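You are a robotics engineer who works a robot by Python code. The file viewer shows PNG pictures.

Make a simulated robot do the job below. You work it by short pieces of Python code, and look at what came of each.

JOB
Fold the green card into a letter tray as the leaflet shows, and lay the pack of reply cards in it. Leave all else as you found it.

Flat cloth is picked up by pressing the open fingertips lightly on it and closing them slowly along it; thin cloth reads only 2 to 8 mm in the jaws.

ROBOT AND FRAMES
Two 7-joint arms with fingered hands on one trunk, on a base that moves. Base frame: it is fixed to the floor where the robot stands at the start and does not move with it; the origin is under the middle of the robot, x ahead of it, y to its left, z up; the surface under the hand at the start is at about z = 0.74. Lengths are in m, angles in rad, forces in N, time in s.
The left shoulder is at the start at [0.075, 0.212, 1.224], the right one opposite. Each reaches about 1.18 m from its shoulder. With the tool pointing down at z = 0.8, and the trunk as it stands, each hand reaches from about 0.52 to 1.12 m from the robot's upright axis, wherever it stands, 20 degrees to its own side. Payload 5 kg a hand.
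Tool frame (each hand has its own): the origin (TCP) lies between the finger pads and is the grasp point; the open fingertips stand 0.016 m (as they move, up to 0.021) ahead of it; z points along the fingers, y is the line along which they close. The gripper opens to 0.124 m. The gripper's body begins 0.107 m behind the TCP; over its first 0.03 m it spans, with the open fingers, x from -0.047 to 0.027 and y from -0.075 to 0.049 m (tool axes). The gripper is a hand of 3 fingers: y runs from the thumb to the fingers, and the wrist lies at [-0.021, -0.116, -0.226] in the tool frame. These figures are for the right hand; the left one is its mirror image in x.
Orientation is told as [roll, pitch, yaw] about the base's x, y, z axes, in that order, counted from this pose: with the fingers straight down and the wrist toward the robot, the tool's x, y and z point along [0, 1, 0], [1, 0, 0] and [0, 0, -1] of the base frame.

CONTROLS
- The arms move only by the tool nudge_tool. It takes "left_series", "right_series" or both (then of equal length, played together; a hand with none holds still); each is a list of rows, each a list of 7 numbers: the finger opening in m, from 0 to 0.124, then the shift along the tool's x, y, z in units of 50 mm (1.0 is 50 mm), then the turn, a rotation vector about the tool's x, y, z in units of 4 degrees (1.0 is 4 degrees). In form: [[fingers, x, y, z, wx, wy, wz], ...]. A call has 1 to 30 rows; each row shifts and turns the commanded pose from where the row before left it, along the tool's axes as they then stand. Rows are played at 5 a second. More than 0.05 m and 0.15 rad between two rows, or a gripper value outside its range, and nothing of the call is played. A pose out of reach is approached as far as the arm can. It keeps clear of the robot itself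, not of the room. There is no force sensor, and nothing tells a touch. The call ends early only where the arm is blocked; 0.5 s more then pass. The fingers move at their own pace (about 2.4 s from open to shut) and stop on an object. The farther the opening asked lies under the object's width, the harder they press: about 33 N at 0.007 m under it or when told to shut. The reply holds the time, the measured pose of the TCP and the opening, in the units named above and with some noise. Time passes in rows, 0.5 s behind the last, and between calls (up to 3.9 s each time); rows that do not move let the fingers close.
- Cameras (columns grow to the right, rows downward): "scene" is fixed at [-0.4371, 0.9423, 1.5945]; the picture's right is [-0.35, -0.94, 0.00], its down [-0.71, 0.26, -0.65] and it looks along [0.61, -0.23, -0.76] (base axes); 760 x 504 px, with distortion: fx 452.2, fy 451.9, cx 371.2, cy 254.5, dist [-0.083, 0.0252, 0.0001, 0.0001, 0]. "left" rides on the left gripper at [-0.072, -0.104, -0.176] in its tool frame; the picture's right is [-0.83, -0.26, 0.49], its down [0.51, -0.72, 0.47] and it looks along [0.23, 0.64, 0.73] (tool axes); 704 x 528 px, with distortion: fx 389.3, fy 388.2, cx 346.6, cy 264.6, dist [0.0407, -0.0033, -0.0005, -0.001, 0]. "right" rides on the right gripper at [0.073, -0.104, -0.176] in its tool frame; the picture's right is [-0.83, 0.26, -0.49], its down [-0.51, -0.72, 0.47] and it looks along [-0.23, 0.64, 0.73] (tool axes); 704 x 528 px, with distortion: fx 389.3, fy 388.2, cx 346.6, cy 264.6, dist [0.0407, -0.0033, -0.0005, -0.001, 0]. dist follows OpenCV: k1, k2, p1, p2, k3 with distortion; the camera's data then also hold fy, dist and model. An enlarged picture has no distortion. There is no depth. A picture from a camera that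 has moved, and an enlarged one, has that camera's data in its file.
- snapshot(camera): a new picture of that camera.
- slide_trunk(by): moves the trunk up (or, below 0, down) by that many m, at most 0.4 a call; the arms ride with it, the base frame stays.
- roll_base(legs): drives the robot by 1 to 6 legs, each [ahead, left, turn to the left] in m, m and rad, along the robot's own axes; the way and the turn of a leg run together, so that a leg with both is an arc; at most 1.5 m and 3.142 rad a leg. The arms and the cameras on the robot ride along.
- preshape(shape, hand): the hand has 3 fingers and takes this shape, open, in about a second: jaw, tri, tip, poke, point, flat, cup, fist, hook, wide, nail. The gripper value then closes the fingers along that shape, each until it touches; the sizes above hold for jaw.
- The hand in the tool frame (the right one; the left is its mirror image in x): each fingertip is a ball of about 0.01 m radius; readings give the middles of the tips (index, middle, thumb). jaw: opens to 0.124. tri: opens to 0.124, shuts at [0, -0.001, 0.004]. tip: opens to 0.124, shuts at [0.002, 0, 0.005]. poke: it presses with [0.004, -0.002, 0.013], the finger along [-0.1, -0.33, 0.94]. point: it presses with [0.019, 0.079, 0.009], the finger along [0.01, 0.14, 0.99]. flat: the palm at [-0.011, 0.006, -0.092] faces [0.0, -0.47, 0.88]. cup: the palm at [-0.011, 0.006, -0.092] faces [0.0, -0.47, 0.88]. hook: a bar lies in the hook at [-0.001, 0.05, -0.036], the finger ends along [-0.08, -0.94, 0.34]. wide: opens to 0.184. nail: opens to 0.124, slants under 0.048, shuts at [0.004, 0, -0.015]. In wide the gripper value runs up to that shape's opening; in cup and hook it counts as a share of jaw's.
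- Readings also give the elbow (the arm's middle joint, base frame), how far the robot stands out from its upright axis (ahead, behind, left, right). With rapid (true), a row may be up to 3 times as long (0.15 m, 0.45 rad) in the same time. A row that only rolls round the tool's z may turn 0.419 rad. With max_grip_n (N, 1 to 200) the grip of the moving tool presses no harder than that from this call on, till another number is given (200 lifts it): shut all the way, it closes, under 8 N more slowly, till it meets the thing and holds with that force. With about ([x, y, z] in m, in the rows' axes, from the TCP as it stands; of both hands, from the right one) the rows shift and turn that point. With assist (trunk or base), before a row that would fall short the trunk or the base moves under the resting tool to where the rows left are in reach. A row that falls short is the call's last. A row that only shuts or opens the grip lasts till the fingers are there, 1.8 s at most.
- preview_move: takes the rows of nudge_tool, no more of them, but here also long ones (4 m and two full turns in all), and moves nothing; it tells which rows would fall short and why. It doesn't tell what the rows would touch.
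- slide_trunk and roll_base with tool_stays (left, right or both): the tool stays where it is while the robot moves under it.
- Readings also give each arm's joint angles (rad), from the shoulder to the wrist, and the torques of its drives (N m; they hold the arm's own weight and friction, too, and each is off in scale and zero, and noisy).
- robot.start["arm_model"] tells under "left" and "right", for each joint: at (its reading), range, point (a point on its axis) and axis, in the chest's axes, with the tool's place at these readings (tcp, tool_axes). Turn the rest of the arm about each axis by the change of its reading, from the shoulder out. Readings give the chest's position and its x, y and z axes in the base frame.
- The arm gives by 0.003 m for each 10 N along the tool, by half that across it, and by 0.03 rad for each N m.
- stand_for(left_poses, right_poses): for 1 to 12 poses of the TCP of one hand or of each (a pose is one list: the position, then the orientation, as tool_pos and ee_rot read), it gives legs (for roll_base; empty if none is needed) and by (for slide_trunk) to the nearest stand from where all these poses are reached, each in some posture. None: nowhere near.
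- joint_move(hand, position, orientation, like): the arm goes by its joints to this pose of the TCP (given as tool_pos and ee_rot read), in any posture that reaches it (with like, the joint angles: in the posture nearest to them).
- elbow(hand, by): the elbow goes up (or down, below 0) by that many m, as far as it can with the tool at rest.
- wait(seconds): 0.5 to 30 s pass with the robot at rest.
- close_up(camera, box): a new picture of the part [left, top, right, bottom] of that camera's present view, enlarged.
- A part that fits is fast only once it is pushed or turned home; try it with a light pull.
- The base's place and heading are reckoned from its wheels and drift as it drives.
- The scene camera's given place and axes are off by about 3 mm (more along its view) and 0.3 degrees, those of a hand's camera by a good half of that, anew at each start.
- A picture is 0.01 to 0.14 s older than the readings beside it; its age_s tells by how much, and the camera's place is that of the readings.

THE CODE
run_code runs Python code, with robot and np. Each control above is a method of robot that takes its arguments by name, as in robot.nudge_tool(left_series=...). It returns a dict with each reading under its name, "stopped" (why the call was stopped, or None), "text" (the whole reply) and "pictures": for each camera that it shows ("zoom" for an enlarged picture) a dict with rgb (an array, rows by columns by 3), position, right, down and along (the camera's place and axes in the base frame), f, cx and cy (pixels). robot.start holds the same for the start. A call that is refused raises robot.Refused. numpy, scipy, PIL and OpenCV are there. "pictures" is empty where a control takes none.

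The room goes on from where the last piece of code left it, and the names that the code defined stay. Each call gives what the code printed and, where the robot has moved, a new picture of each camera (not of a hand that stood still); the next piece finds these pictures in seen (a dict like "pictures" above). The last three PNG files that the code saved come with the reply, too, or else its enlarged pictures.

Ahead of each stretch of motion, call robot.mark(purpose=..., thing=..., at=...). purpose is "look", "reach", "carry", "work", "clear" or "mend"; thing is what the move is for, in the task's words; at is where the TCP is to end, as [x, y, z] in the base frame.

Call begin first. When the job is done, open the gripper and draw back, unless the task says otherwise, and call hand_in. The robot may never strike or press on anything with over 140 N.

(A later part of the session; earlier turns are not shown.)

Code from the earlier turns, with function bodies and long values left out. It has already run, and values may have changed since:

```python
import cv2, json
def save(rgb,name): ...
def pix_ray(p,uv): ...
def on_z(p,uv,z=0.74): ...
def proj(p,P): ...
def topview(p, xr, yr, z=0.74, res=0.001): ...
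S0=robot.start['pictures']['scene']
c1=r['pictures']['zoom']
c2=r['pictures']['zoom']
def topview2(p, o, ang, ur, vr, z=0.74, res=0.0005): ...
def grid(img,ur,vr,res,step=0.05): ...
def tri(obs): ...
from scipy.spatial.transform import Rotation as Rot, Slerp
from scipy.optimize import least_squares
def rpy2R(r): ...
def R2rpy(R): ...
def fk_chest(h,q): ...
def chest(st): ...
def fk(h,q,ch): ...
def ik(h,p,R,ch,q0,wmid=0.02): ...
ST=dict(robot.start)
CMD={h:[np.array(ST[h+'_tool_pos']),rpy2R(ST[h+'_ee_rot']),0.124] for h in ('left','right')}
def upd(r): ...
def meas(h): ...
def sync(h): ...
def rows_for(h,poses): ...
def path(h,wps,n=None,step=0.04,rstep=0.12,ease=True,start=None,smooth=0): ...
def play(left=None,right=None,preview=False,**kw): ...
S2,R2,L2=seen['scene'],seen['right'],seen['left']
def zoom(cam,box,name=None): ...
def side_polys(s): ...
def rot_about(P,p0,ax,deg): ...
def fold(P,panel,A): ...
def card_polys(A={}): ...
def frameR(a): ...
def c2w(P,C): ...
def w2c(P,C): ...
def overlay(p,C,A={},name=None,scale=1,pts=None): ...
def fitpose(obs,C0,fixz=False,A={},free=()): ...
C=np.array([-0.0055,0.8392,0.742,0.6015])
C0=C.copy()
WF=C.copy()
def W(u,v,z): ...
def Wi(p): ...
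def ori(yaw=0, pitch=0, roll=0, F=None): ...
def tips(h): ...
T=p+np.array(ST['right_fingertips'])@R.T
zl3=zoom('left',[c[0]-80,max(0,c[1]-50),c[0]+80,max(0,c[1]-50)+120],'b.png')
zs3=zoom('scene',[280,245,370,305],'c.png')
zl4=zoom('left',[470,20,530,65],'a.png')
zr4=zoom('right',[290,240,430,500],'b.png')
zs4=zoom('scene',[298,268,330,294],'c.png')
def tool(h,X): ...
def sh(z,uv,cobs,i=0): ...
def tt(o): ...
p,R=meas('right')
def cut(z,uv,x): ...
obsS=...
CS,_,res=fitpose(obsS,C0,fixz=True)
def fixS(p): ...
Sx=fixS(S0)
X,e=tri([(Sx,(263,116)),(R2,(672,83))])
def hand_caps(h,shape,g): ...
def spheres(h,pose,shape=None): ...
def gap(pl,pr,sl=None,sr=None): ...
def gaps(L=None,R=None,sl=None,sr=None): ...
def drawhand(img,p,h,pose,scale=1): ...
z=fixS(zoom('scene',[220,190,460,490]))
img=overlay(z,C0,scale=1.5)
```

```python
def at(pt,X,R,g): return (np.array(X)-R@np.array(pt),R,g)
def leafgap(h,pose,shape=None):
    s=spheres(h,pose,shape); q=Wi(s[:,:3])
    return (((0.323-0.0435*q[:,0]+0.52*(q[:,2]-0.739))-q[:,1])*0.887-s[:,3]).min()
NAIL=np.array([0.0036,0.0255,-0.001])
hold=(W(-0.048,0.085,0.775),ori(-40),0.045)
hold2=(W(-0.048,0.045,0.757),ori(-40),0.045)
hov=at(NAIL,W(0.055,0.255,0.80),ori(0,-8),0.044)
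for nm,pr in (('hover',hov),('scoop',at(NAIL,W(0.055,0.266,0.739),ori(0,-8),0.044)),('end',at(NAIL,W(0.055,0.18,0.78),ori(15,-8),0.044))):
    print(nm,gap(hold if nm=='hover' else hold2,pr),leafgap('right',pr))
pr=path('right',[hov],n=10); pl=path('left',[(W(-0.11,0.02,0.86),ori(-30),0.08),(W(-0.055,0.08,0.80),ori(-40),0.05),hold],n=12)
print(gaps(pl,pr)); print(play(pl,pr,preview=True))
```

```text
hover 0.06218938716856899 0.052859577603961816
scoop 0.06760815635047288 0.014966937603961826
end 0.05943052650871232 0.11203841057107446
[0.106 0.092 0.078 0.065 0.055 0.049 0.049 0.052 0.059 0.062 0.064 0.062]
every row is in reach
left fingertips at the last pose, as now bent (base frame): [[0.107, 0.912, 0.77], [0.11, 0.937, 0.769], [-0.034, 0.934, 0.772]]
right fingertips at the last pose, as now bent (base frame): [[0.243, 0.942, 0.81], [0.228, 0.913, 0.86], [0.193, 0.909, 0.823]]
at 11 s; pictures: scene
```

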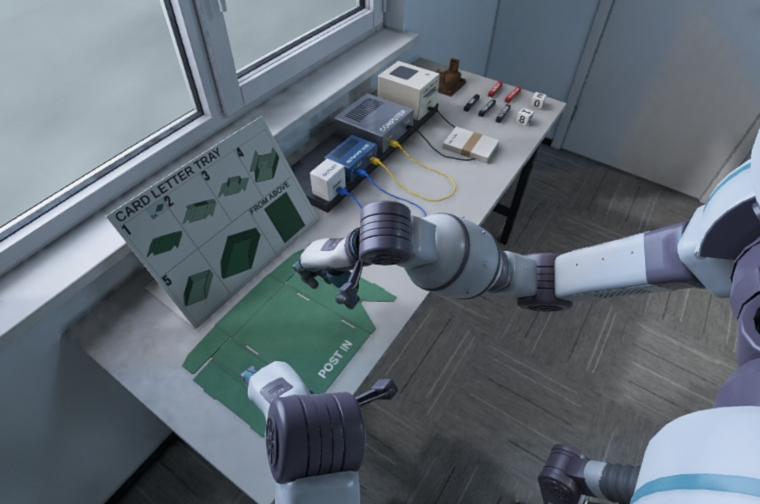

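```python
hold=(W(-0.04,0.11,0.772),ori(-42),0.045)
hold2=(W(-0.04,0.07,0.757),ori(-42),0.045)
print(gap(hold2,at(NAIL,W(0.055,0.18,0.78),ori(15,-8),0.044)))
pr=path('right',[hov],n=9); pl=path('left',[(W(-0.11,0.03,0.86),ori(-30),0.075),(W(-0.05,0.10,0.80),ori(-42),0.045),hold],n=14)
g=gaps(pl,pr); print(g)
if g.min()>0.025:
    robot.mark(purpose='reach',thing='base of the green card',at=list(map(float,hold[0])))
    r=play(pl,pr); print(r['text']); print(tips('left'),tips('right'))
```

```text
0.04289053254696863
[0.106 0.095 0.082 0.071 0.062 0.056 0.053 0.055 0.053 0.051 0.052 0.05  0.043 0.041]
left pos [0.0625 0.9357 0.7703] err mm [-0.1  1.3 -1.7] rot err [ 0.05 -0.06 -0.03] g 0.0429 elbow [-0.4775, 0.9941, 0.8818]
right pos [0.2176 0.9206 0.8031] err mm [ 0.6 -0.2  0.5] rot err [0.03 0.05 0.08] g 0.0443 elbow [0.0294, 0.4585, 0.8959]
t: 14.8
left_tool_pos: [0.0625, 0.9357, 0.7703]
left_ee_rot: [0.001, -0.001, -0.132]
left_grip_width: 0.0429
left_shape: jaw
left_fingertips: [[-0.0078, 0.0305, 0.0049], [0.0156, 0.0316, 0.0052], [0.0001, -0.0302, 0.0027]]
left_joint angles: [1.026, 0.574, -0.644, 1.838, 0.805, -1.243, -0.019]
left_joint torques: [30.63, 8.87, 13.1, 12.37, 0.37, 1.48, -0.12]
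left_elbow: [-0.4775, 0.9941, 0.8818]
right_tool_pos: [0.2176, 0.9206, 0.8031]
right_ee_rot: [0.001, 0.14, 0.603]
right_grip_width: 0.0443
right_shape: nail
right_fingertips: [[0.0031, 0.0315, -0.0144], [-0.0133, -0.0042, -0.0575], [0.0029, -0.0329, -0.0166]]
right_joint angles: [1.243, 0.185, -0.665, 1.487, 0.29, -1.573, 0.635]
right_joint torques: [43.26, -2.39, 10.64, 16.5, -0.49, 1.05, -0.14]
right_elbow: [0.0294, 0.4585, 0.8959]
left joints allow a turn about the tool's z of: [2.269, -1.047]
right joints allow a turn about the tool's z of: [1.396, -2.269]
trunk travel left (down, up): [-0.419, 0.144]
robot x, y, heading: [-0.4732, 0.4469, 0.614]
stands out: [0.924, 0.264, 0.548, 0.367]
chest position: [-0.4231, 0.4773, 1.2357]
chest axes: [[0.721, 0.5054, -0.4742], [-0.574, 0.8189, 0.0], [0.3883, 0.2722, 0.8804]]
[[-0.0149  0.1281  0.7654]
 [-0.0315  0.1446  0.7651]
 [-0.0614  0.0883  0.7676]] [[0.056  0.2632 0.813 ]
 [0.0725 0.2339 0.8606]
 [0.0563 0.1997 0.8241]]
at 15 s; pictures: scene, right, left
```

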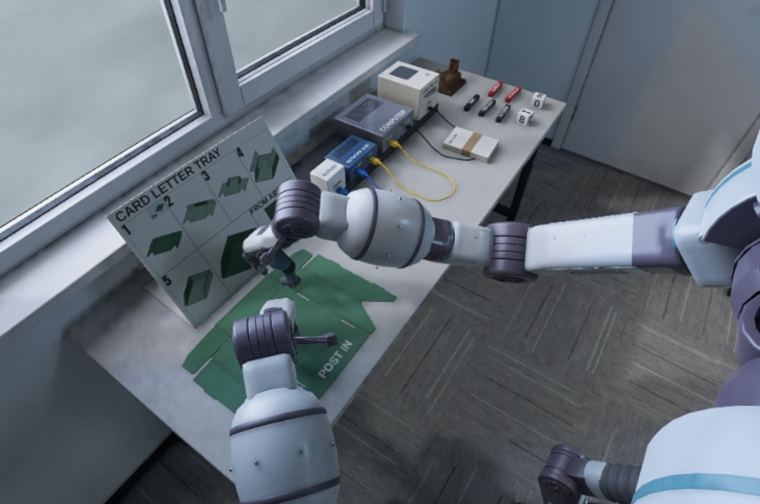

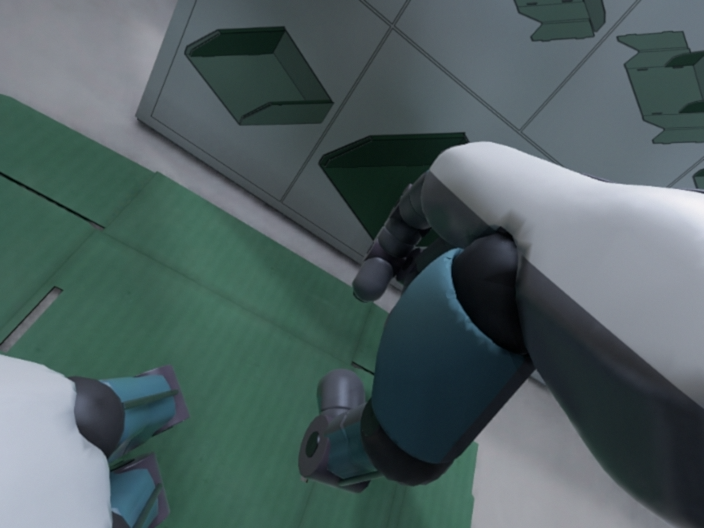

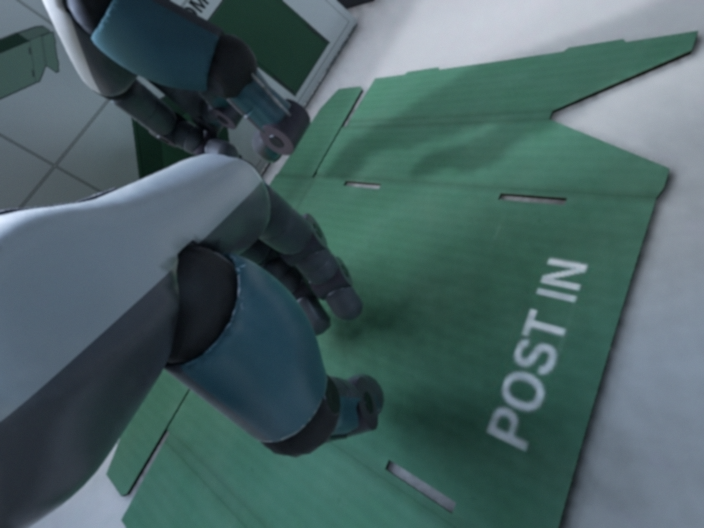

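```python
L4,R4=seen['left'],seen['right']
o4=[(L4,(696,31),(0.2055,0.005,0)),(L4,(667,168),(0.109,-0.002,0)),(L4,(551,119),(0.1465,0.065,0)),(L4,(376,78),(0.2055,0.237,0)),(L4,(566,199),(0.087,0.038,0)),(L4,(499,199),(0.082,0.075,0)),(L4,(389,460),(-0.082,0.075,0)),(L4,(455,505),(-0.082,0.038,0)),(L4,(107,474),(-0.1975,0.281,0))]
Cx,_,res=fitpose(o4,C); print(Wi(Cx[:3]),np.degrees(Cx[3]),res.round(1).T)
def jac(h):
    q=np.array(ST[h+'_joint angles']); ch=chest(ST); p0,R0_,_=fk(h,q,ch); J=np.zeros((6,7))
    for i in range(7):
        d=np.zeros(7); d[i]=1e-5; p1,R1,_=fk(h,q+d,ch); J[:3,i]=(p1-p0)/1e-5; J[3:,i]=Rot.from_matrix(R1@R0_.T).as_rotvec()/1e-5
    return J
TB={}
def tare(h): TB[h]=np.array(ST[h+'_joint torques'])
def force(h):
    # force that the hand puts on its surroundings, in (u,v,z)
    d=np.array(ST[h+'_joint torques'])-TB[h]; J=jac(h)[:3]; w=np.array([1,1,1,1,3,3,3.])
    F=np.linalg.lstsq(J.T*w[:,None],d*w,rcond=None)[0]; return (F@frameR(WF[3])).round(1)
def shift(h,d,n=3,g=None,ease=False):
    p,R,g0=CMD[h]; return path(h,[(p+frameR(WF[3])@np.array(d,float),R,g0 if g is None else g)],n=n,ease=ease)
tare('left'); tare('right')
robot.mark(purpose='reach',thing='base of the green card',at=list(map(float,W(-0.04,0.11,0.756))))
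pl=path('left',[(CMD['left'][0]+[0,0,-0.010],)+tuple(CMD['left'][1:])],n=2,ease=False)
pl+=path('left',[(CMD['left'][0]+[0,0,-0.0155],)+tuple(CMD['left'][1:])],n=3,ease=False,start=pl[-1])
r=play(pl); print(force('left'),ST['left_fingertips'],tips('left'),ST['left_joint torques'])
```

```text
[-0.0002  0.      0.7394] 34.57152490518214 [[ 1.3  1.7 -1.7 -1.   0.6 -0.8  0.2  0.8 -1.7]
 [ 1.4  0.4 -0.2  1.6 -0.7  0.4 -0.7 -1.9 -0.5]]
left pos [0.0641 0.9357 0.7593] err mm [1.5 1.3 2.8] rot err [ 0.1  -0.13  0.09] g 0.0447 elbow [-0.4799, 0.9914, 0.8789]
[ 1.  -0.6 -5. ] [[-0.0088, 0.0323, 0.0047], [0.0155, 0.0322, 0.0057], [-0.0007, -0.0322, 0.0038]] [[-0.0121  0.1302  0.7546]
 [-0.0302  0.1463  0.7537]
 [-0.0612  0.0876  0.7554]] [27.75, 7.86, 10.4, 10.63, 0.42, 0.69, -0.22]
at 16 s; pictures: scene, left
```

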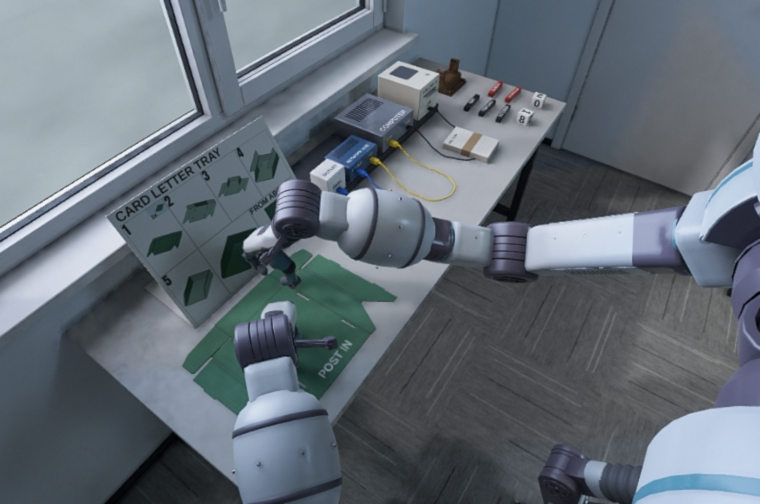

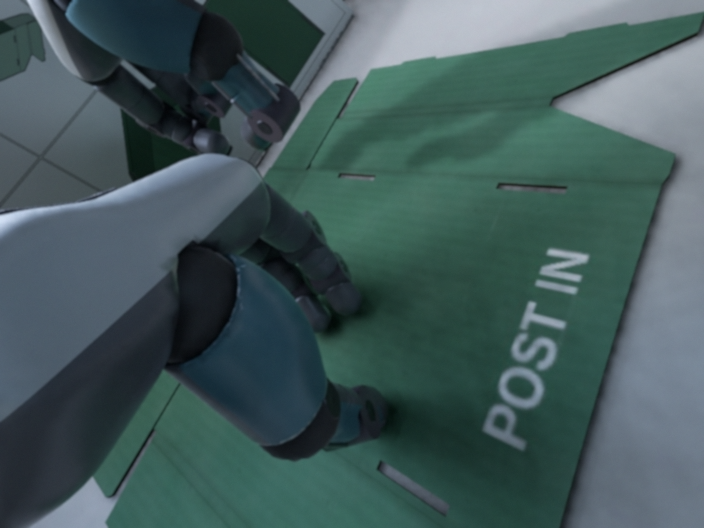

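```python
p,Rl,g=CMD['left']
p1=p+[0,0,-0.001]; p2=p1+frameR(WF[3])@np.array([0,-0.042,0])
robot.mark(purpose='work',thing='green card',at=list(map(float,p2)))
pl=[(p1,Rl,g)]+path('left',[(p2,Rl,g)],n=7,start=(p1,Rl,g))
r=play(pl); print(force('left'),ST['left_fingertips'],tips('left'),ST['left_joint torques'])
Rz=robot.snapshot(camera='right')['pictures']['right']
C=C0.copy(); C[:3]=c2w([0,-0.042,0.001],C0)
overlay(Rz,C,name='a.png',scale=1.6)
```

```text
left pos [0.029  0.9116 0.7591] err mm [1.1 0.9 3.6] rot err [ 0.28 -0.09  0.03] g 0.0461 elbow [-0.5128, 0.9875, 0.8766]
[-0.5 -3.4 -8. ] [[-0.0081, 0.032, 0.0049], [0.0155, 0.0322, 0.0057], [-0.0011, -0.0351, 0.0038]] [[-0.0128  0.0878  0.7542]
 [-0.0302  0.1037  0.7535]
 [-0.0628  0.0426  0.7553]] [22.93, 10.59, 9.57, 10.47, 0.73, 0.23, -0.23]
at 18 s; pictures: scene, left, a.png
```

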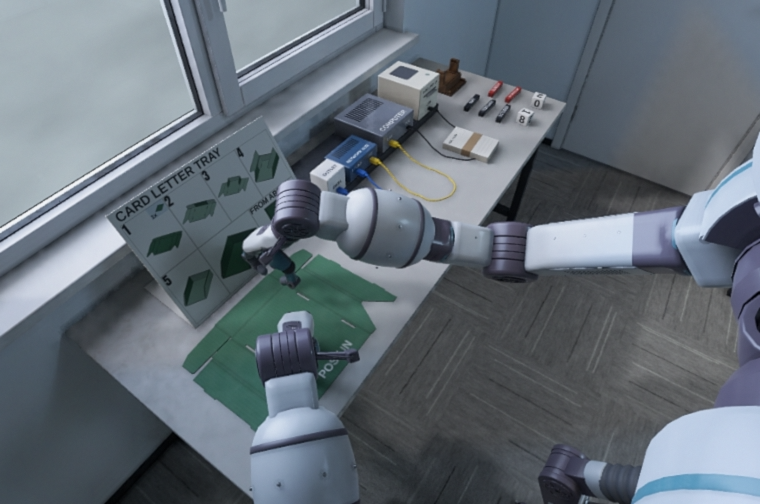

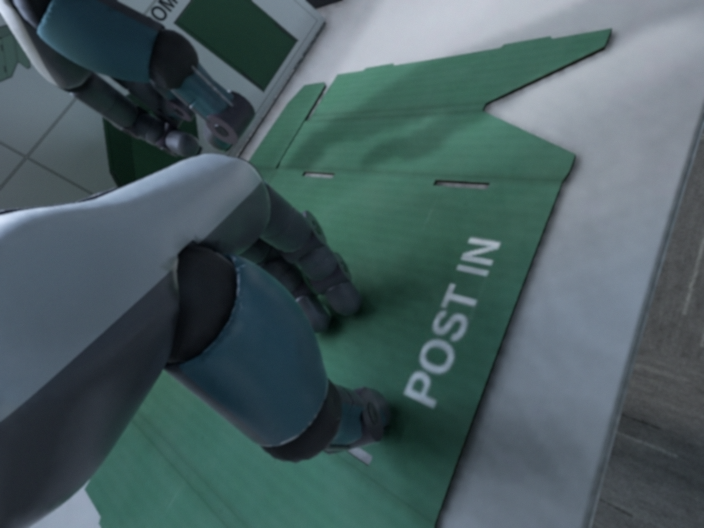

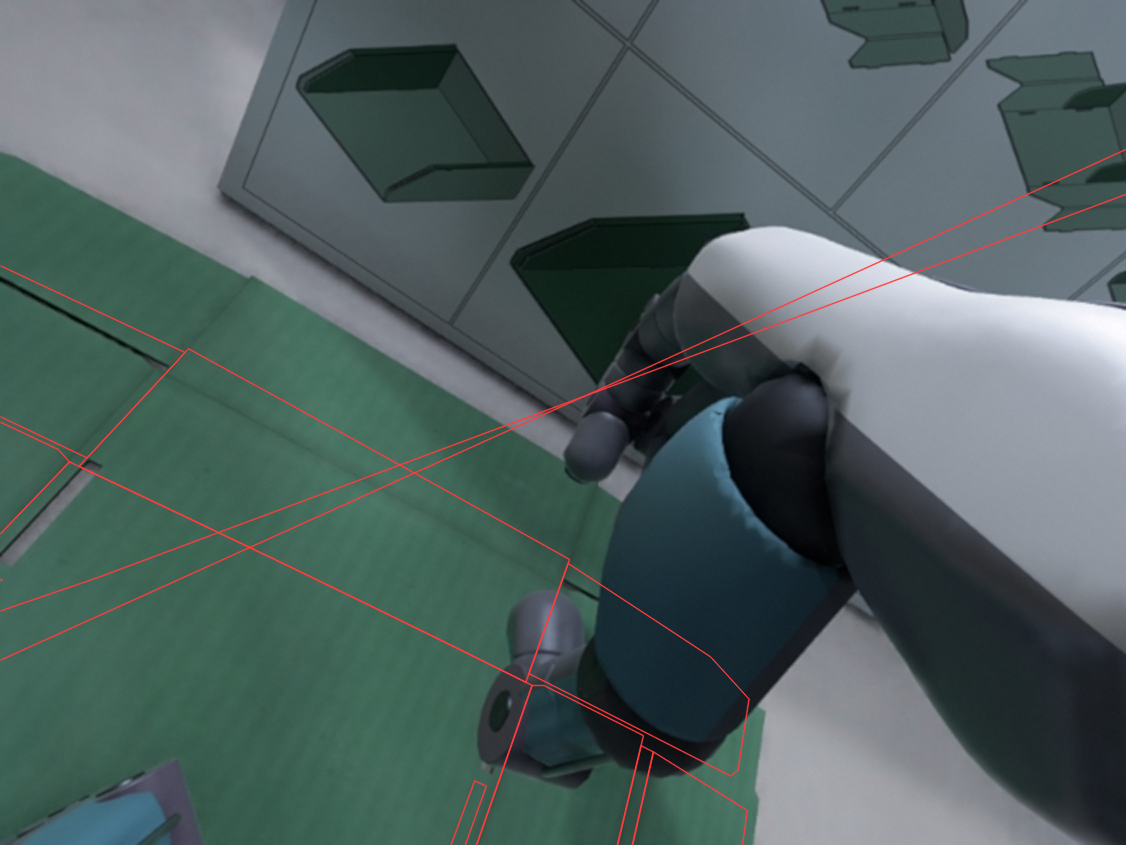

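```python
def overlay(p,C,A={},name=None,scale=1,pts=None):
    img=np.ascontiguousarray(np.asarray(p['rgb']).astype(np.uint8)).copy()
    if scale!=1: img=cv2.resize(img,None,fx=scale,fy=scale,interpolation=cv2.INTER_CUBIC)
    for P in card_polys(A):
        for a,b in zip(P,np.roll(P,-1,0)):
            Wp=c2w(np.linspace(a,b,14),C); d=Wp-p['position']; dz=d@p['along']
            ok=(dz>0.02)&(dz/np.linalg.norm(d,axis=1)>0.5)
            if ok.sum()<2: continue
            uv=(proj(p,Wp[ok])+0.5)*scale-0.5
            cv2.polylines(img,[np.clip(uv*16,-2e5,2e5).astype(np.int32)],False,(255,60,60),1,cv2.LINE_AA,4)
    if pts is not None:
        for uv in (proj(p,pts)+0.5)*scale-0.5: cv2.circle(img,(int(uv[0]),int(uv[1])),3,(255,255,0),1)
    if name: save(img,name)
    return img
C=C0.copy(); C[2]=0.743
hp=(W(-0.028,0.088,0.7555),ori(-36),0.124)
print(gap(hp,CMD['right']), gap((W(-0.028,0.046,0.757),ori(-36),0.124),at(NAIL,W(0.06,0.18,0.78),ori(15,-8),0.044)))
robot.mark(purpose='mend',thing='base of the green card',at=list(map(float,hp[0])))
p,Rl,g=CMD['left']
pl=path('left',[(p+[0,0,0.012],Rl,0.06)],n=2,ease=False)
pl+=[(a,b,0.124) for a,b,_ in path('left',[(W(-0.028,0.088,0.769),ori(-36),0.124)],n=7,start=pl[-1])]
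pl+=path('left',[hp],n=4,start=pl[-1])
r=play(pl); print(force('left'),ST['left_fingertips'],tips('left'),ST['left_joint torques'])
```

```text
0.03582552616040155 0.03845956097300575
left pos [0.0506 0.9129 0.757 ] err mm [-0.6  0.8  1.5] rot err [ 0.05 -0.46  0.1 ] g 0.1222 elbow [-0.493, 0.9773, 0.8642]
[ 0.8 -0.2 -6.7] [[-0.0086, 0.0671, 0.005], [0.0161, 0.0723, 0.0043], [0.0005, -0.0719, 0.0018]] [[ 0.0173  0.1373  0.7525]
 [ 0.0003  0.156   0.7533]
 [-0.0716  0.03    0.7546]] [25.81, 8.49, 10.55, 10.56, 0.27, 0.71, -0.19]
at 21 s; pictures: scene, left
```

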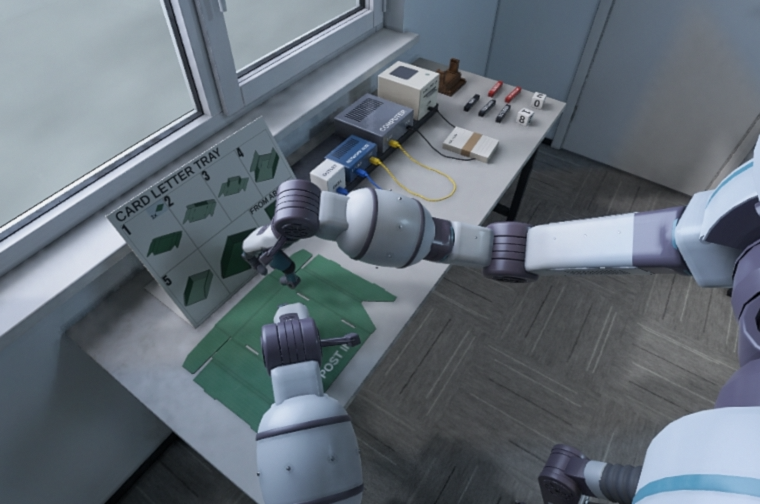

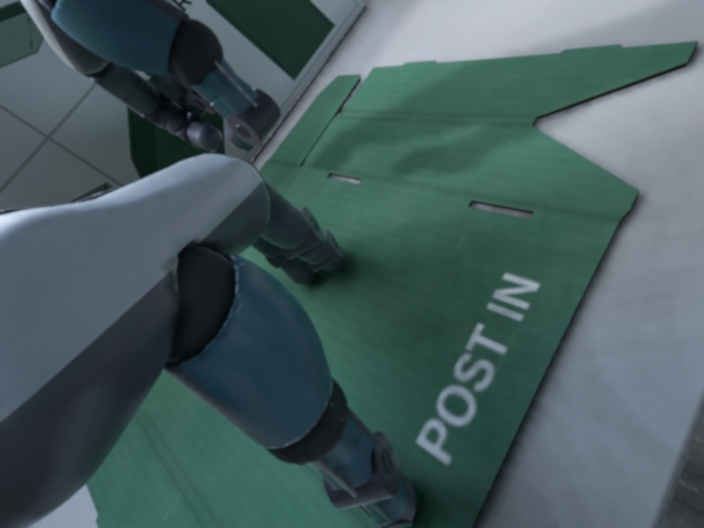

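```python
p,Rl,g=CMD['left']
p2=p+frameR(WF[3])@np.array([0,-0.043,0])
robot.mark(purpose='work',thing='green card',at=list(map(float,p2)))
r=play(path('left',[(p2,Rl,g)],n=7)); print(force('left'),ST['left_fingertips'],tips('left'),ST['left_joint torques'])
Rz=robot.snapshot(camera='right')['pictures']['right']
C=C0.copy(); C[:3]=c2w([0,-0.042,0.001],C0)
overlay(Rz,C,name='a.png',scale=1.6)
```

```text
left pos [0.018  0.889  0.7581] err mm [2.2 1.2 2.6] rot err [ 0.15 -0.75  0.39] g 0.1231 elbow [-0.5207, 0.9705, 0.8588]
[-0.2 -4.  -8.7] [[-0.0086, 0.0671, 0.005], [0.0159, 0.0718, 0.0055], [0.0005, -0.0719, 0.0018]] [[ 0.0183  0.0972  0.7539]
 [ 0.0011  0.1153  0.7536]
 [-0.07   -0.0106  0.7554]] [21.94, 9.81, 9.22, 10.83, 0.74, -0.01, -0.16]
at 23 s; pictures: scene, left, a.png
```

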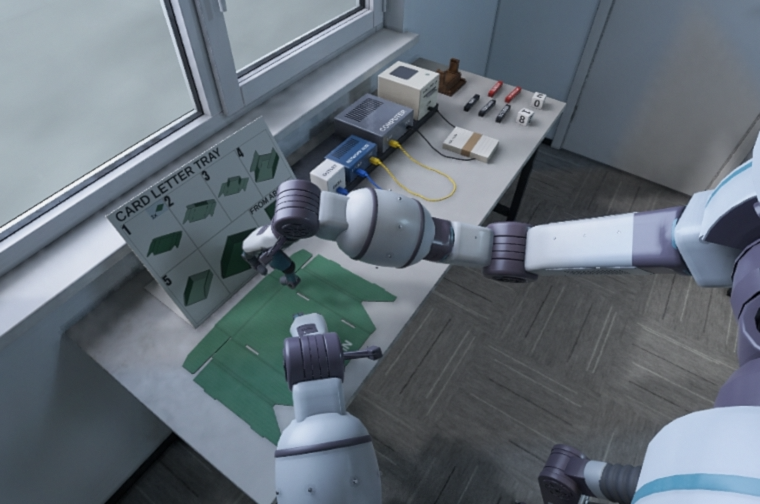

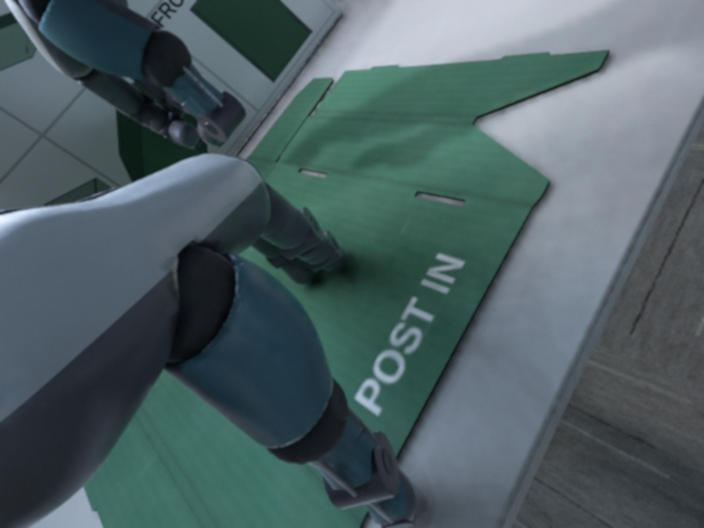

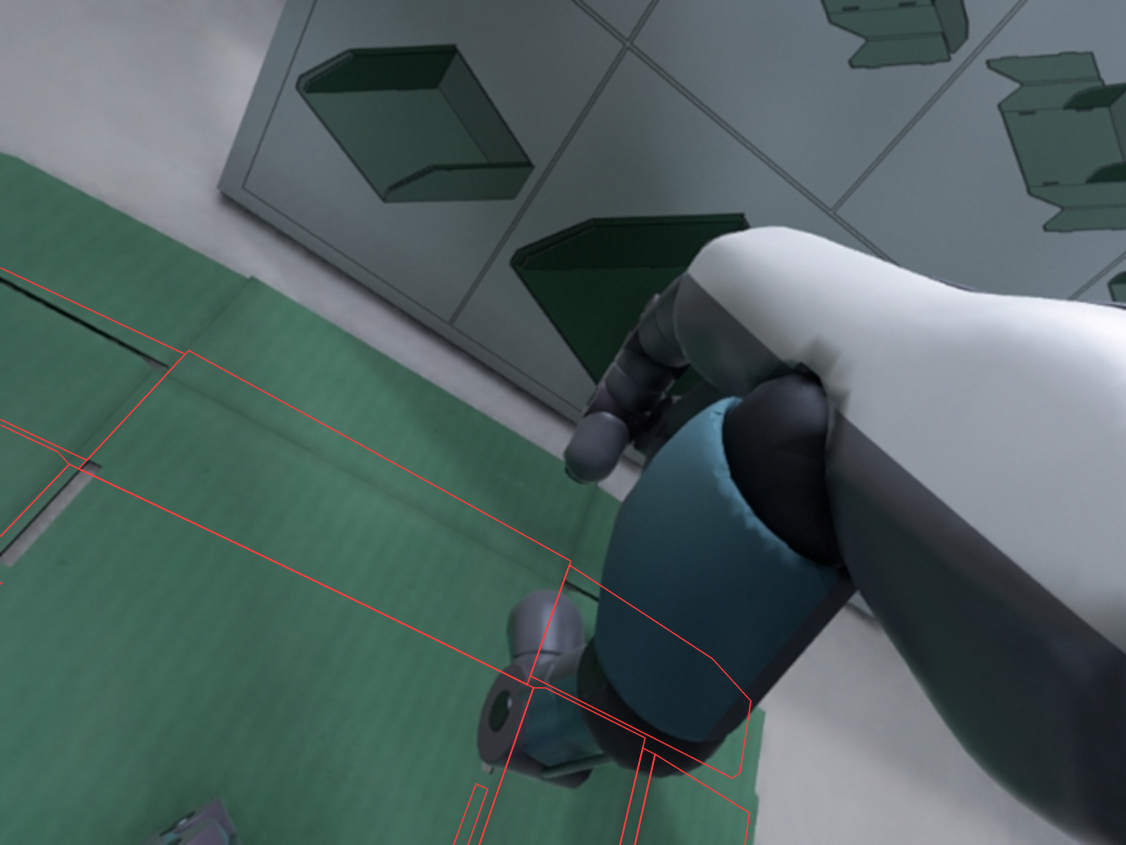

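```python
IDXo=np.array([0,0.071,0.0025])
Lup=(CMD['left'][0]+[0,0,0.012]+frameR(WF[3])@np.array([-0.012,0.004,0]),ori(-36),0.124)
for yw in (25,35,45):
    Rr=ori(yw,-3)
    a=at(IDXo,W(0.0,0.309,0.75),Rr,0.124); b=at(IDXo,W(0.0,0.262,0.75),Rr,0.124)
    print(yw,gap(Lup,a,sr='jaw'),gap(Lup,b,sr='jaw'))
```

```text
25 0.04848842669331085 0.030426120988543123
35 0.061598406627795914 0.04765965933403706
45 0.08325495854874049 0.06820409498446325
at 23 s; pictures: none, as the robot has not moved
```

```python
Lup=(CMD['left'][0]+[0,0,0.011],ori(-36),0.124)
Rr=ori(30,-3)
a=at(IDXo,W(0.0,0.306,0.772),Rr,0.124)
pr=[(p,R,min(0.124,0.044+0.012*(i+1))) for i,(p,R,g) in enumerate(path('right',[at(IDXo,W(0.02,0.30,0.795),ori(20,-4),0.124),a],n=9))]
pl=path('left',[Lup],n=3)
print(gaps(pl,pr,sr='jaw'))
robot.mark(purpose='mend',thing='rear edge of the green card',at=list(map(float,a[0])))
r=play(pl,pr); print(ST['right_fingertips'],tips('right'),tips('left')); tare('right'); tare('left')
```

```text
[0.075 0.07  0.067 0.065 0.063 0.061 0.063 0.068 0.07 ]
left pos [0.0163 0.8893 0.7651] err mm [ 0.5  1.5 -1.4] rot err [0.   0.06 0.1 ] g 0.1228 elbow [-0.5176, 0.9754, 0.8607]
right pos [0.2157 0.9487 0.7785] err mm [-0.6  0.2  0.3] rot err [-0.24  0.11 -0.01] g 0.113 elbow [0.0457, 0.4405, 0.9061]
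[[0.0004, 0.0667, 0.0035], [-0.0133, -0.0042, -0.0575], [0.0004, -0.0697, 0.003]] [[0.0014 0.3016 0.7712]
 [0.0469 0.2502 0.8361]
 [0.0694 0.1837 0.7795]] [[ 0.0173  0.0956  0.76  ]
 [-0.0004  0.1138  0.7591]
 [-0.0715 -0.0116  0.7634]]
at 25 s; pictures: scene, right, left
```

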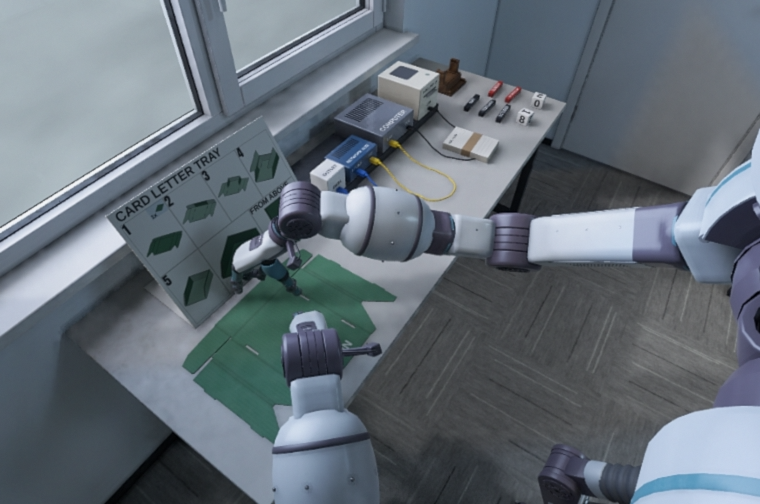

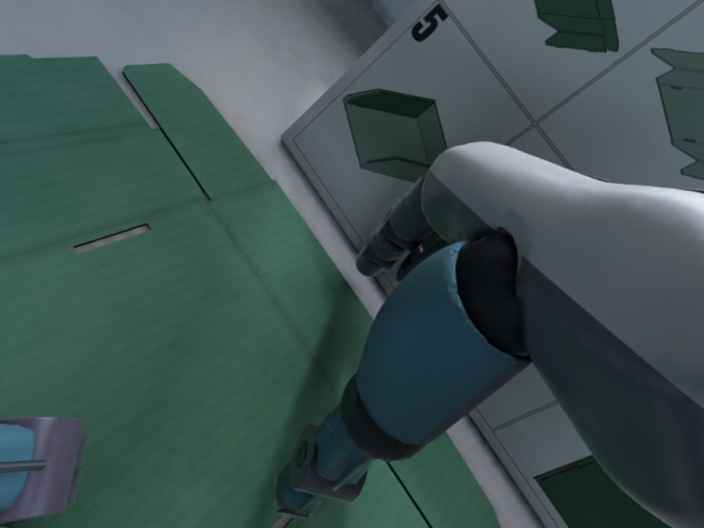

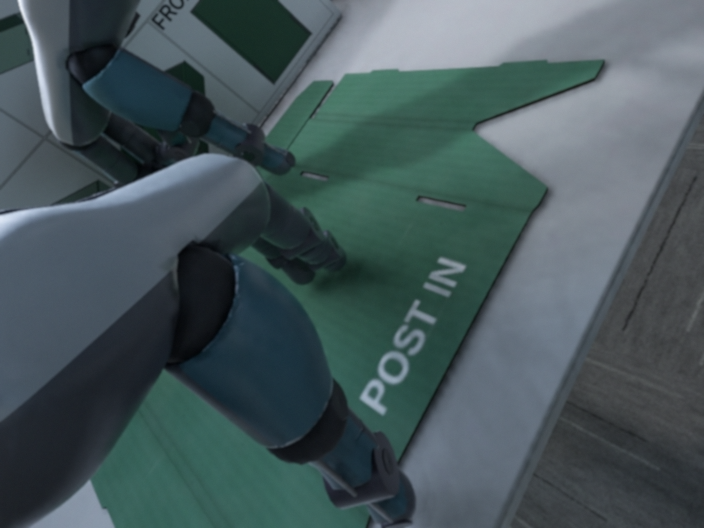

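```python
R5=seen['right']
print(Wi(on_z(R5,[(276,180),(345,279),(97,57),(150,229),(75,247)],0.743)),Wi(on_z(R5,[(281,140),(383,294)],0.741)))
overlay(R5,C0+[0,0,0.001,0],name='a.png',scale=1.6,pts=W(0,0.309,0.74)[None])
```

```text
[[-0.0887  0.2989  0.743 ]
 [-0.0003  0.2983  0.743 ]
 [-0.2073  0.2373  0.743 ]
 [-0.0836  0.2038  0.743 ]
 [-0.087   0.1678  0.743 ]] [[-0.1206  0.3277  0.741 ]
 [ 0.024   0.3211  0.741 ]]
at 25 s; pictures: a.png
```

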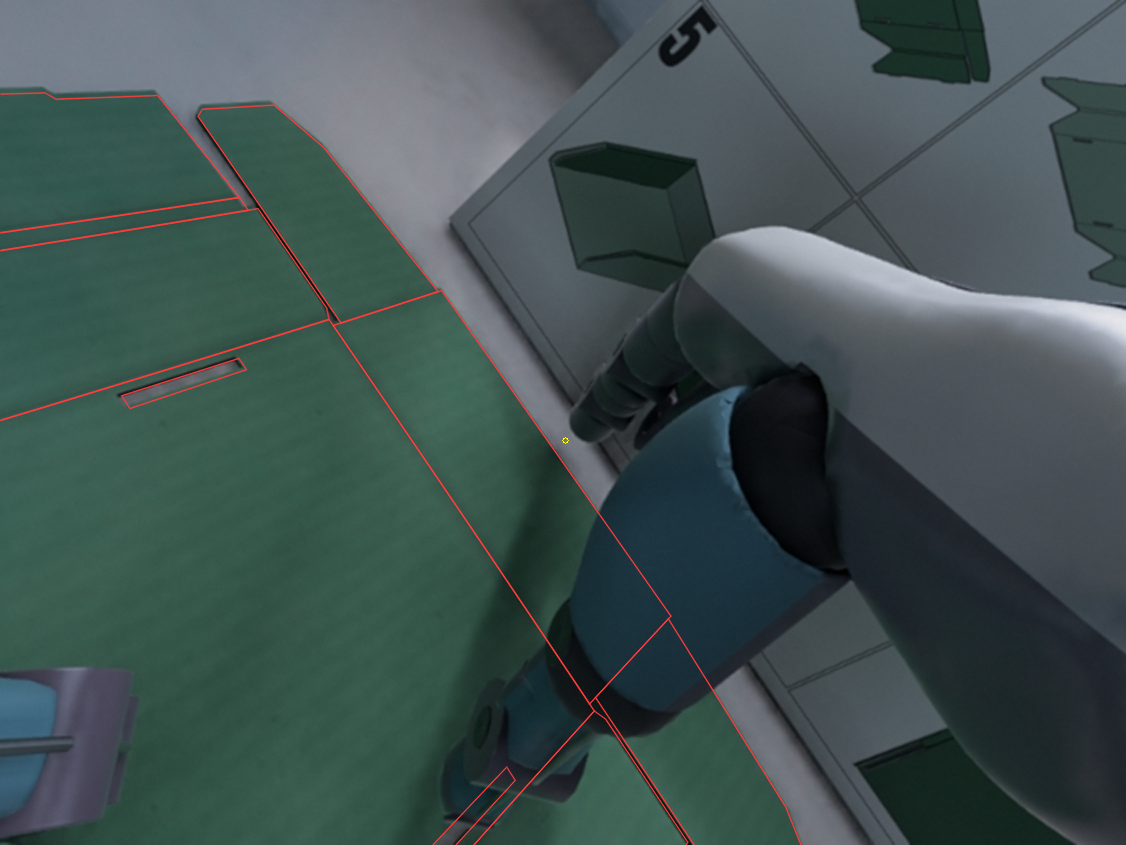

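```python
IDXo=np.array([0,0.070,0.003])
a=at(IDXo,W(0.0,0.3085,0.7492),Rr,0.124)
b=at(IDXo,W(0.0,0.260,0.7492),Rr,0.124)
robot.mark(purpose='work',thing='green card',at=list(map(float,b[0])))
r=play(right=path('right',[a],n=4)); print(ST['right_fingertips'],tips('right'),force('right'))
t=tips('right')[0]
if t[2]<0.7515 and t[1]>0.304:
    r=play(right=path('right',[b],n=7)); print(ST['right_fingertips'],tips('right'),force('right'))
```

```text
right pos [0.2184 0.9507 0.7559] err mm [-0.4 -0.1  0. ] rot err [-0.14  0.07 -0.01] g 0.1171 elbow [0.042, 0.4423, 0.8978]
[[0.0004, 0.0716, 0.003], [-0.0133, -0.0042, -0.0575], [0.0002, -0.0717, 0.002]] [[-0.0012  0.3093  0.749 ]
 [ 0.0468  0.2535  0.8135]
 [ 0.0704  0.1855  0.7578]] [-0.   0.3 -0.8]
right pos [0.1787 0.9239 0.7578] err mm [-0.1  0.5  1.9] rot err [ 0.38 -0.18 -0.06] g 0.1141 elbow [0.0321, 0.4081, 0.8818]
[[0.0016, 0.0605, 0.0047], [-0.0133, -0.0042, -0.0575], [0.0002, -0.0717, 0.002]] [[0.003  0.2512 0.7504]
 [0.0467 0.205  0.8154]
 [0.07   0.1376 0.759 ]] [ 0.1 -1.9 -6.9]
at 29 s; pictures: scene, right
```

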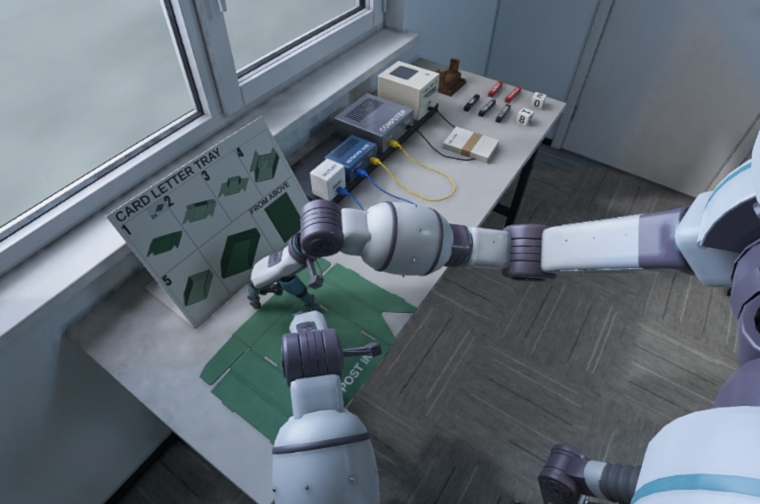

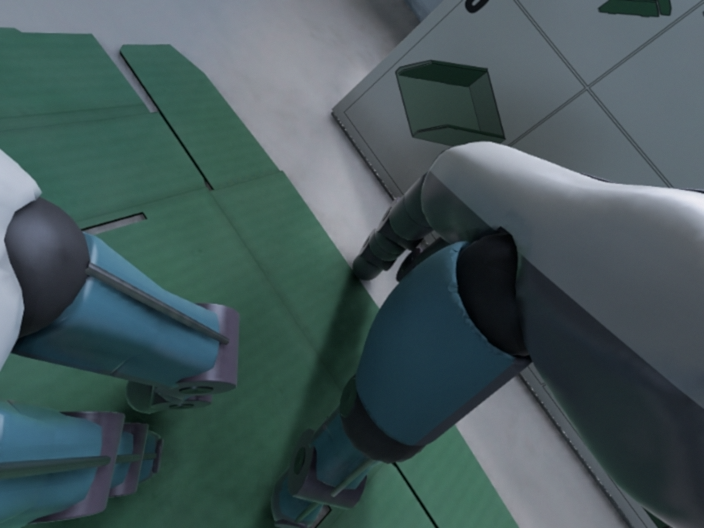

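```python
R6=seen['right']; S6=fixS(seen['scene'])
L6=robot.snapshot(camera='left')['pictures']['left']
def edge_fit(pics,C,A={},free=(),iters=4,search=(0.008,0.005,0.003,0.002),fixpose=False,masks=None,verbose=True):
    """fit the model's outline to green/non-green borders"""
    C=np.array(C,float); A=dict(A)
    edges=[]
    def add(P,panel,idx):
        for i in idx:
            a,b=P[i],P[(i+1)%len(P)]; n=max(1,int(np.linalg.norm(a-b)/0.008)); cen=P.mean(0)
            d=(b-a)/np.linalg.norm(b-a); nn=np.array([d[1],-d[0],0]); 
            if nn@((a+b)/2-cen)<0: nn=-nn
            for t in (np.arange(n)+0.5)/n: edges.append((a+(b-a)*t,nn,panel,d))
    add(np.array([(-0.091,0,0),(0.091,0,0),(0.091,0.243,0),(-0.091,0.243,0)]),'base',[0])
    add(np.array([(-0.088,0.243,0),(0.088,0.243,0),(0.088,0.298,0),(-0.088,0.298,0)]),'back',[2])
    for s,sd in((1,'R'),(-1,'L')):
        o,stp,inn,e,s1,s2=side_polys(s); add(o,'outer'+sd,[2]); add(inn,'inner'+sd,[0,1,2,6,10]); add(e,'ear'+sd,[2,3,4])
    G=[]
    for p in pics:
        im=cv2.GaussianBlur(np.asarray(p['rgb']).astype(np.float32),(0,0),0.7); G.append((im[...,1]-(im[...,0]*0.6+im[...,2]*0.4))/(im.sum(2)/3+10))
    from scipy.ndimage import map_coordinates as mc
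    for it in range(iters):
        O=[]
        for p,g in zip(pics,G):
            for m,nn,panel,d in edges:
                ts=np.linspace(-search[it]-0.002,search[it]+0.002,41)
                Wp=c2w(fold(m+ts[:,None]*nn,panel,A),C); dd=Wp-p['position']
                if (dd@p['along']/np.linalg.norm(dd,axis=1)).min()<0.55: continue
                uv=proj(p,Wp)
                if uv.min()<2 or uv[:,0].max()>g.shape[1]-3 or uv[:,1].max()>g.shape[0]-3: continue
                v=mc(g,[uv[:,1],uv[:,0]],order=1)
                if v[:4].min()<0.17 or v[-4:].max()>0.06: continue
                lv=(v[:4].mean()+v[-4:].mean())/2; k=np.argmax(v<lv); f=(v[k-1]-lv)/(v[k-1]-v[k]); q=uv[k-1]+(uv[k]-uv[k-1])*f
                e2=proj(p,c2w(fold(np.array([m,m+0.002*d]),panel,A),C)); t2=e2[1]-e2[0]; t2/=np.linalg.norm(t2)
                O.append((p,q,m,panel,np.array([t2[1],-t2[0]])))
        def un(x):
            C2=C.copy()
            if not fixpose: C2[[0,1,3]]=x[:3]
            A2=dict(A); A2.update({k:x[3+i] for i,k in enumerate(free)}); return C2,A2
        def f(x):
            C2,A2=un(x); o=[]
            for p,q,m,panel,n2 in O:
                Wp=c2w(fold(m,panel,A2)[0],C2); o.append((proj(p,Wp)[0]-q)@n2/p['f']*np.linalg.norm(Wp-p['position'])*1000)
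            return np.array(o)
        s=least_squares(f,np.r_[C[[0,1,3]],[A.get(k,0) for k in free]],x_scale=np.r_[.001,.001,.01,[1]*len(free)],loss='soft_l1',max_nfev=15); C,A=un(s.x)
    if verbose: print('n',len(O),'rms',np.sqrt((s.fun**2).mean()).round(2),'pose',Wi(C[:3]),'yaw',np.degrees(C[3]-WF[3]).round(2),{k:round(float(v),1) for k,v in A.items()})
    return C,A
C=C0.copy(); C[:3]=W(0.002,-0.053,0.743)
for ps in ([S6],[L6],[R6],[S6,L6,R6]): Cn,_=edge_fit(ps,C)
C=Cn
overlay(R6,C,name='a.png',scale=1.4); overlay(L6,C,name='b.png',scale=1.4)
```

```text
n 108 rms 0.57 pose [-0.0001 -0.0517  0.743 ] yaw -0.8 {}
n 63 rms 0.46 pose [-0.0029 -0.0535  0.743 ] yaw -1.15 {}
n 39 rms 0.15 pose [-0.0007 -0.0527  0.743 ] yaw -0.76 {}
n 183 rms 0.8 pose [-0.002  -0.0529  0.743 ] yaw -1.06 {}
at 31 s; pictures: a.png, b.png
```

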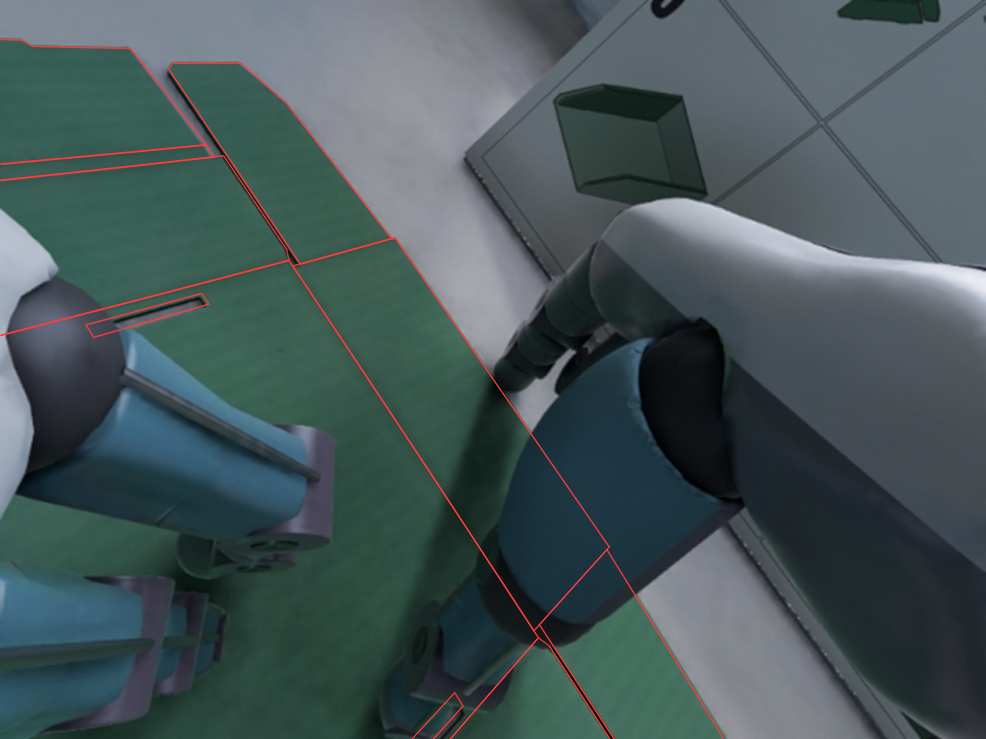

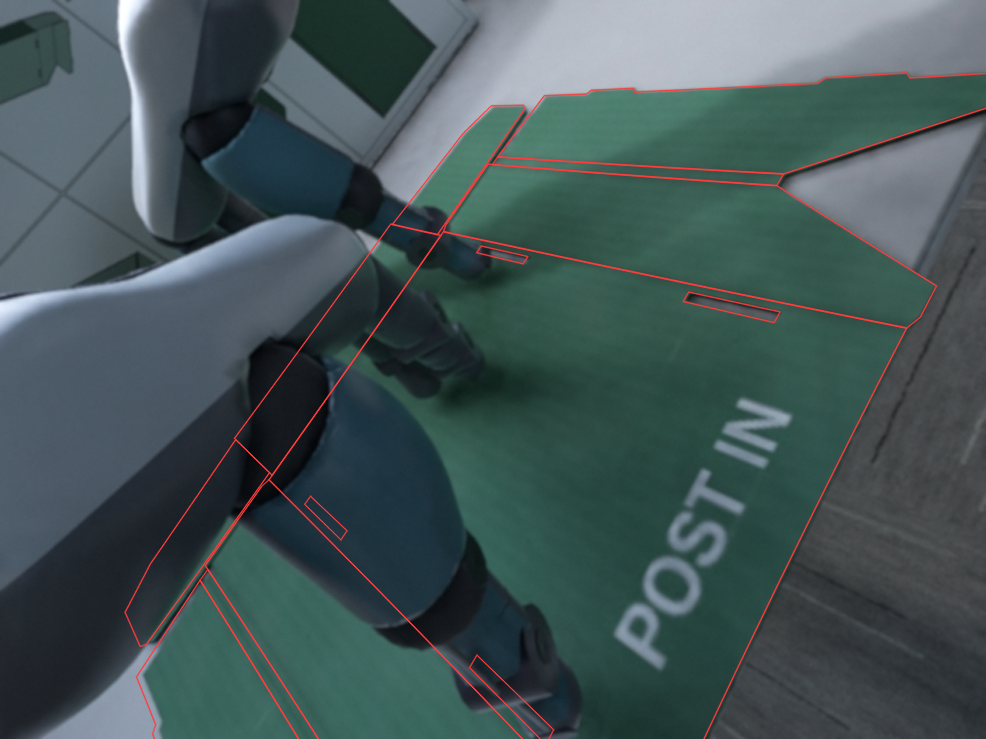

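```python
C=np.r_[W(-0.001,-0.0527,0.743),WF[3]+np.radians(-0.85)]
def K(u,v,w): return c2w([u,v,w],C)
def Ki(p): return w2c(p,C)
def ktips(h):
    p,R=meas(h); return Ki(p+np.array(ST[h+'_fingertips'])@R.T)
BALL=np.array([0.0031,0.0315,-0.0144]); NAIL=BALL+[0,-0.0053,0.011]
Rs=ori(0,-17,F=C)
pre=at(BALL,K(0.06,0.298+0.015,0.007+0.008),Rs,0.044)
p,R_,g=CMD['right']
pr=path('right',[(p+[0,0,0.012]+frameR(WF[3])@[0.003,0.004,0],R_,0.11),at(BALL,K(0.05,0.305,0.035),ori(8,-13,F=C),0.044),pre],n=12)
pr=[(a,b,max(0.044,0.124-0.012*(i+1))) for i,(a,b,_) in enumerate(pr)]
hp=(W(-0.03,0.038,0.7540),ori(-36),0.124)
pl=[CMD['left']]*2+path('left',[(W(-0.03,0.038,0.764),ori(-36),0.124),hp],n=5)
print(gaps(pl,pr),[round(leafgap('right',x),3) for x in pr])
print([Ki(x[0]+x[1]@np.array([0,x[2]/2+0.01,0.003 if x[2]>0.08 else -0.012])).round(3).tolist() for x in pr])
```

```text
[0.035 0.038 0.04  0.046 0.051 0.057 0.062 0.064 0.066 0.068 0.069 0.069] [np.float64(0.051), np.float64(0.053), np.float64(0.051), np.float64(0.051), np.float64(0.051), np.float64(0.052), np.float64(0.051), np.float64(0.046), np.float64(0.041), np.float64(0.033), np.float64(0.026), np.float64(0.024)]
[[-0.0, 0.311, 0.012], [0.008, 0.31, 0.018], [0.017, 0.308, 0.018], [0.024, 0.307, 0.032], [0.032, 0.305, 0.033], [0.039, 0.302, 0.033], [0.045, 0.301, 0.033], [0.05, 0.304, 0.033], [0.054, 0.306, 0.03], [0.058, 0.309, 0.022], [0.062, 0.312, 0.015], [0.063, 0.313, 0.013]]
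at 31 s; pictures: none, as the robot has not moved
```

```python
robot.mark(purpose='reach',thing='back wall of the green card',at=list(map(float,pre[0])))
r=play(pl,pr); print(ST['right_fingertips'],ktips('right'),ktips('left'),force('left')); tare('right')
```

```text
left pos [0.0095 0.8847 0.7568] err mm [ 0.6 -0.7  2.8] rot err [ 0.03 -1.15  0.1 ] g 0.1228 elbow [-0.5346, 0.9712, 0.8566]
right pos [0.2176 0.9123 0.7515] err mm [ 0.1  0.4 -1.9] rot err [-0.06  0.19  0.29] g 0.0436 elbow [0.0319, 0.4685, 0.8998]
[[0.0032, 0.0318, -0.0134], [-0.0133, -0.0042, -0.0575], [0.0031, -0.0334, -0.0159]] [[0.0595 0.3133 0.0119]
 [0.0761 0.292  0.0647]
 [0.0599 0.2517 0.0336]] [[ 0.0162  0.1405  0.0101]
 [-0.0009  0.1586  0.0108]
 [-0.071   0.0319  0.0106]] [-0.9 -0.4 -7.3]
at 34 s; pictures: scene, right, left
```

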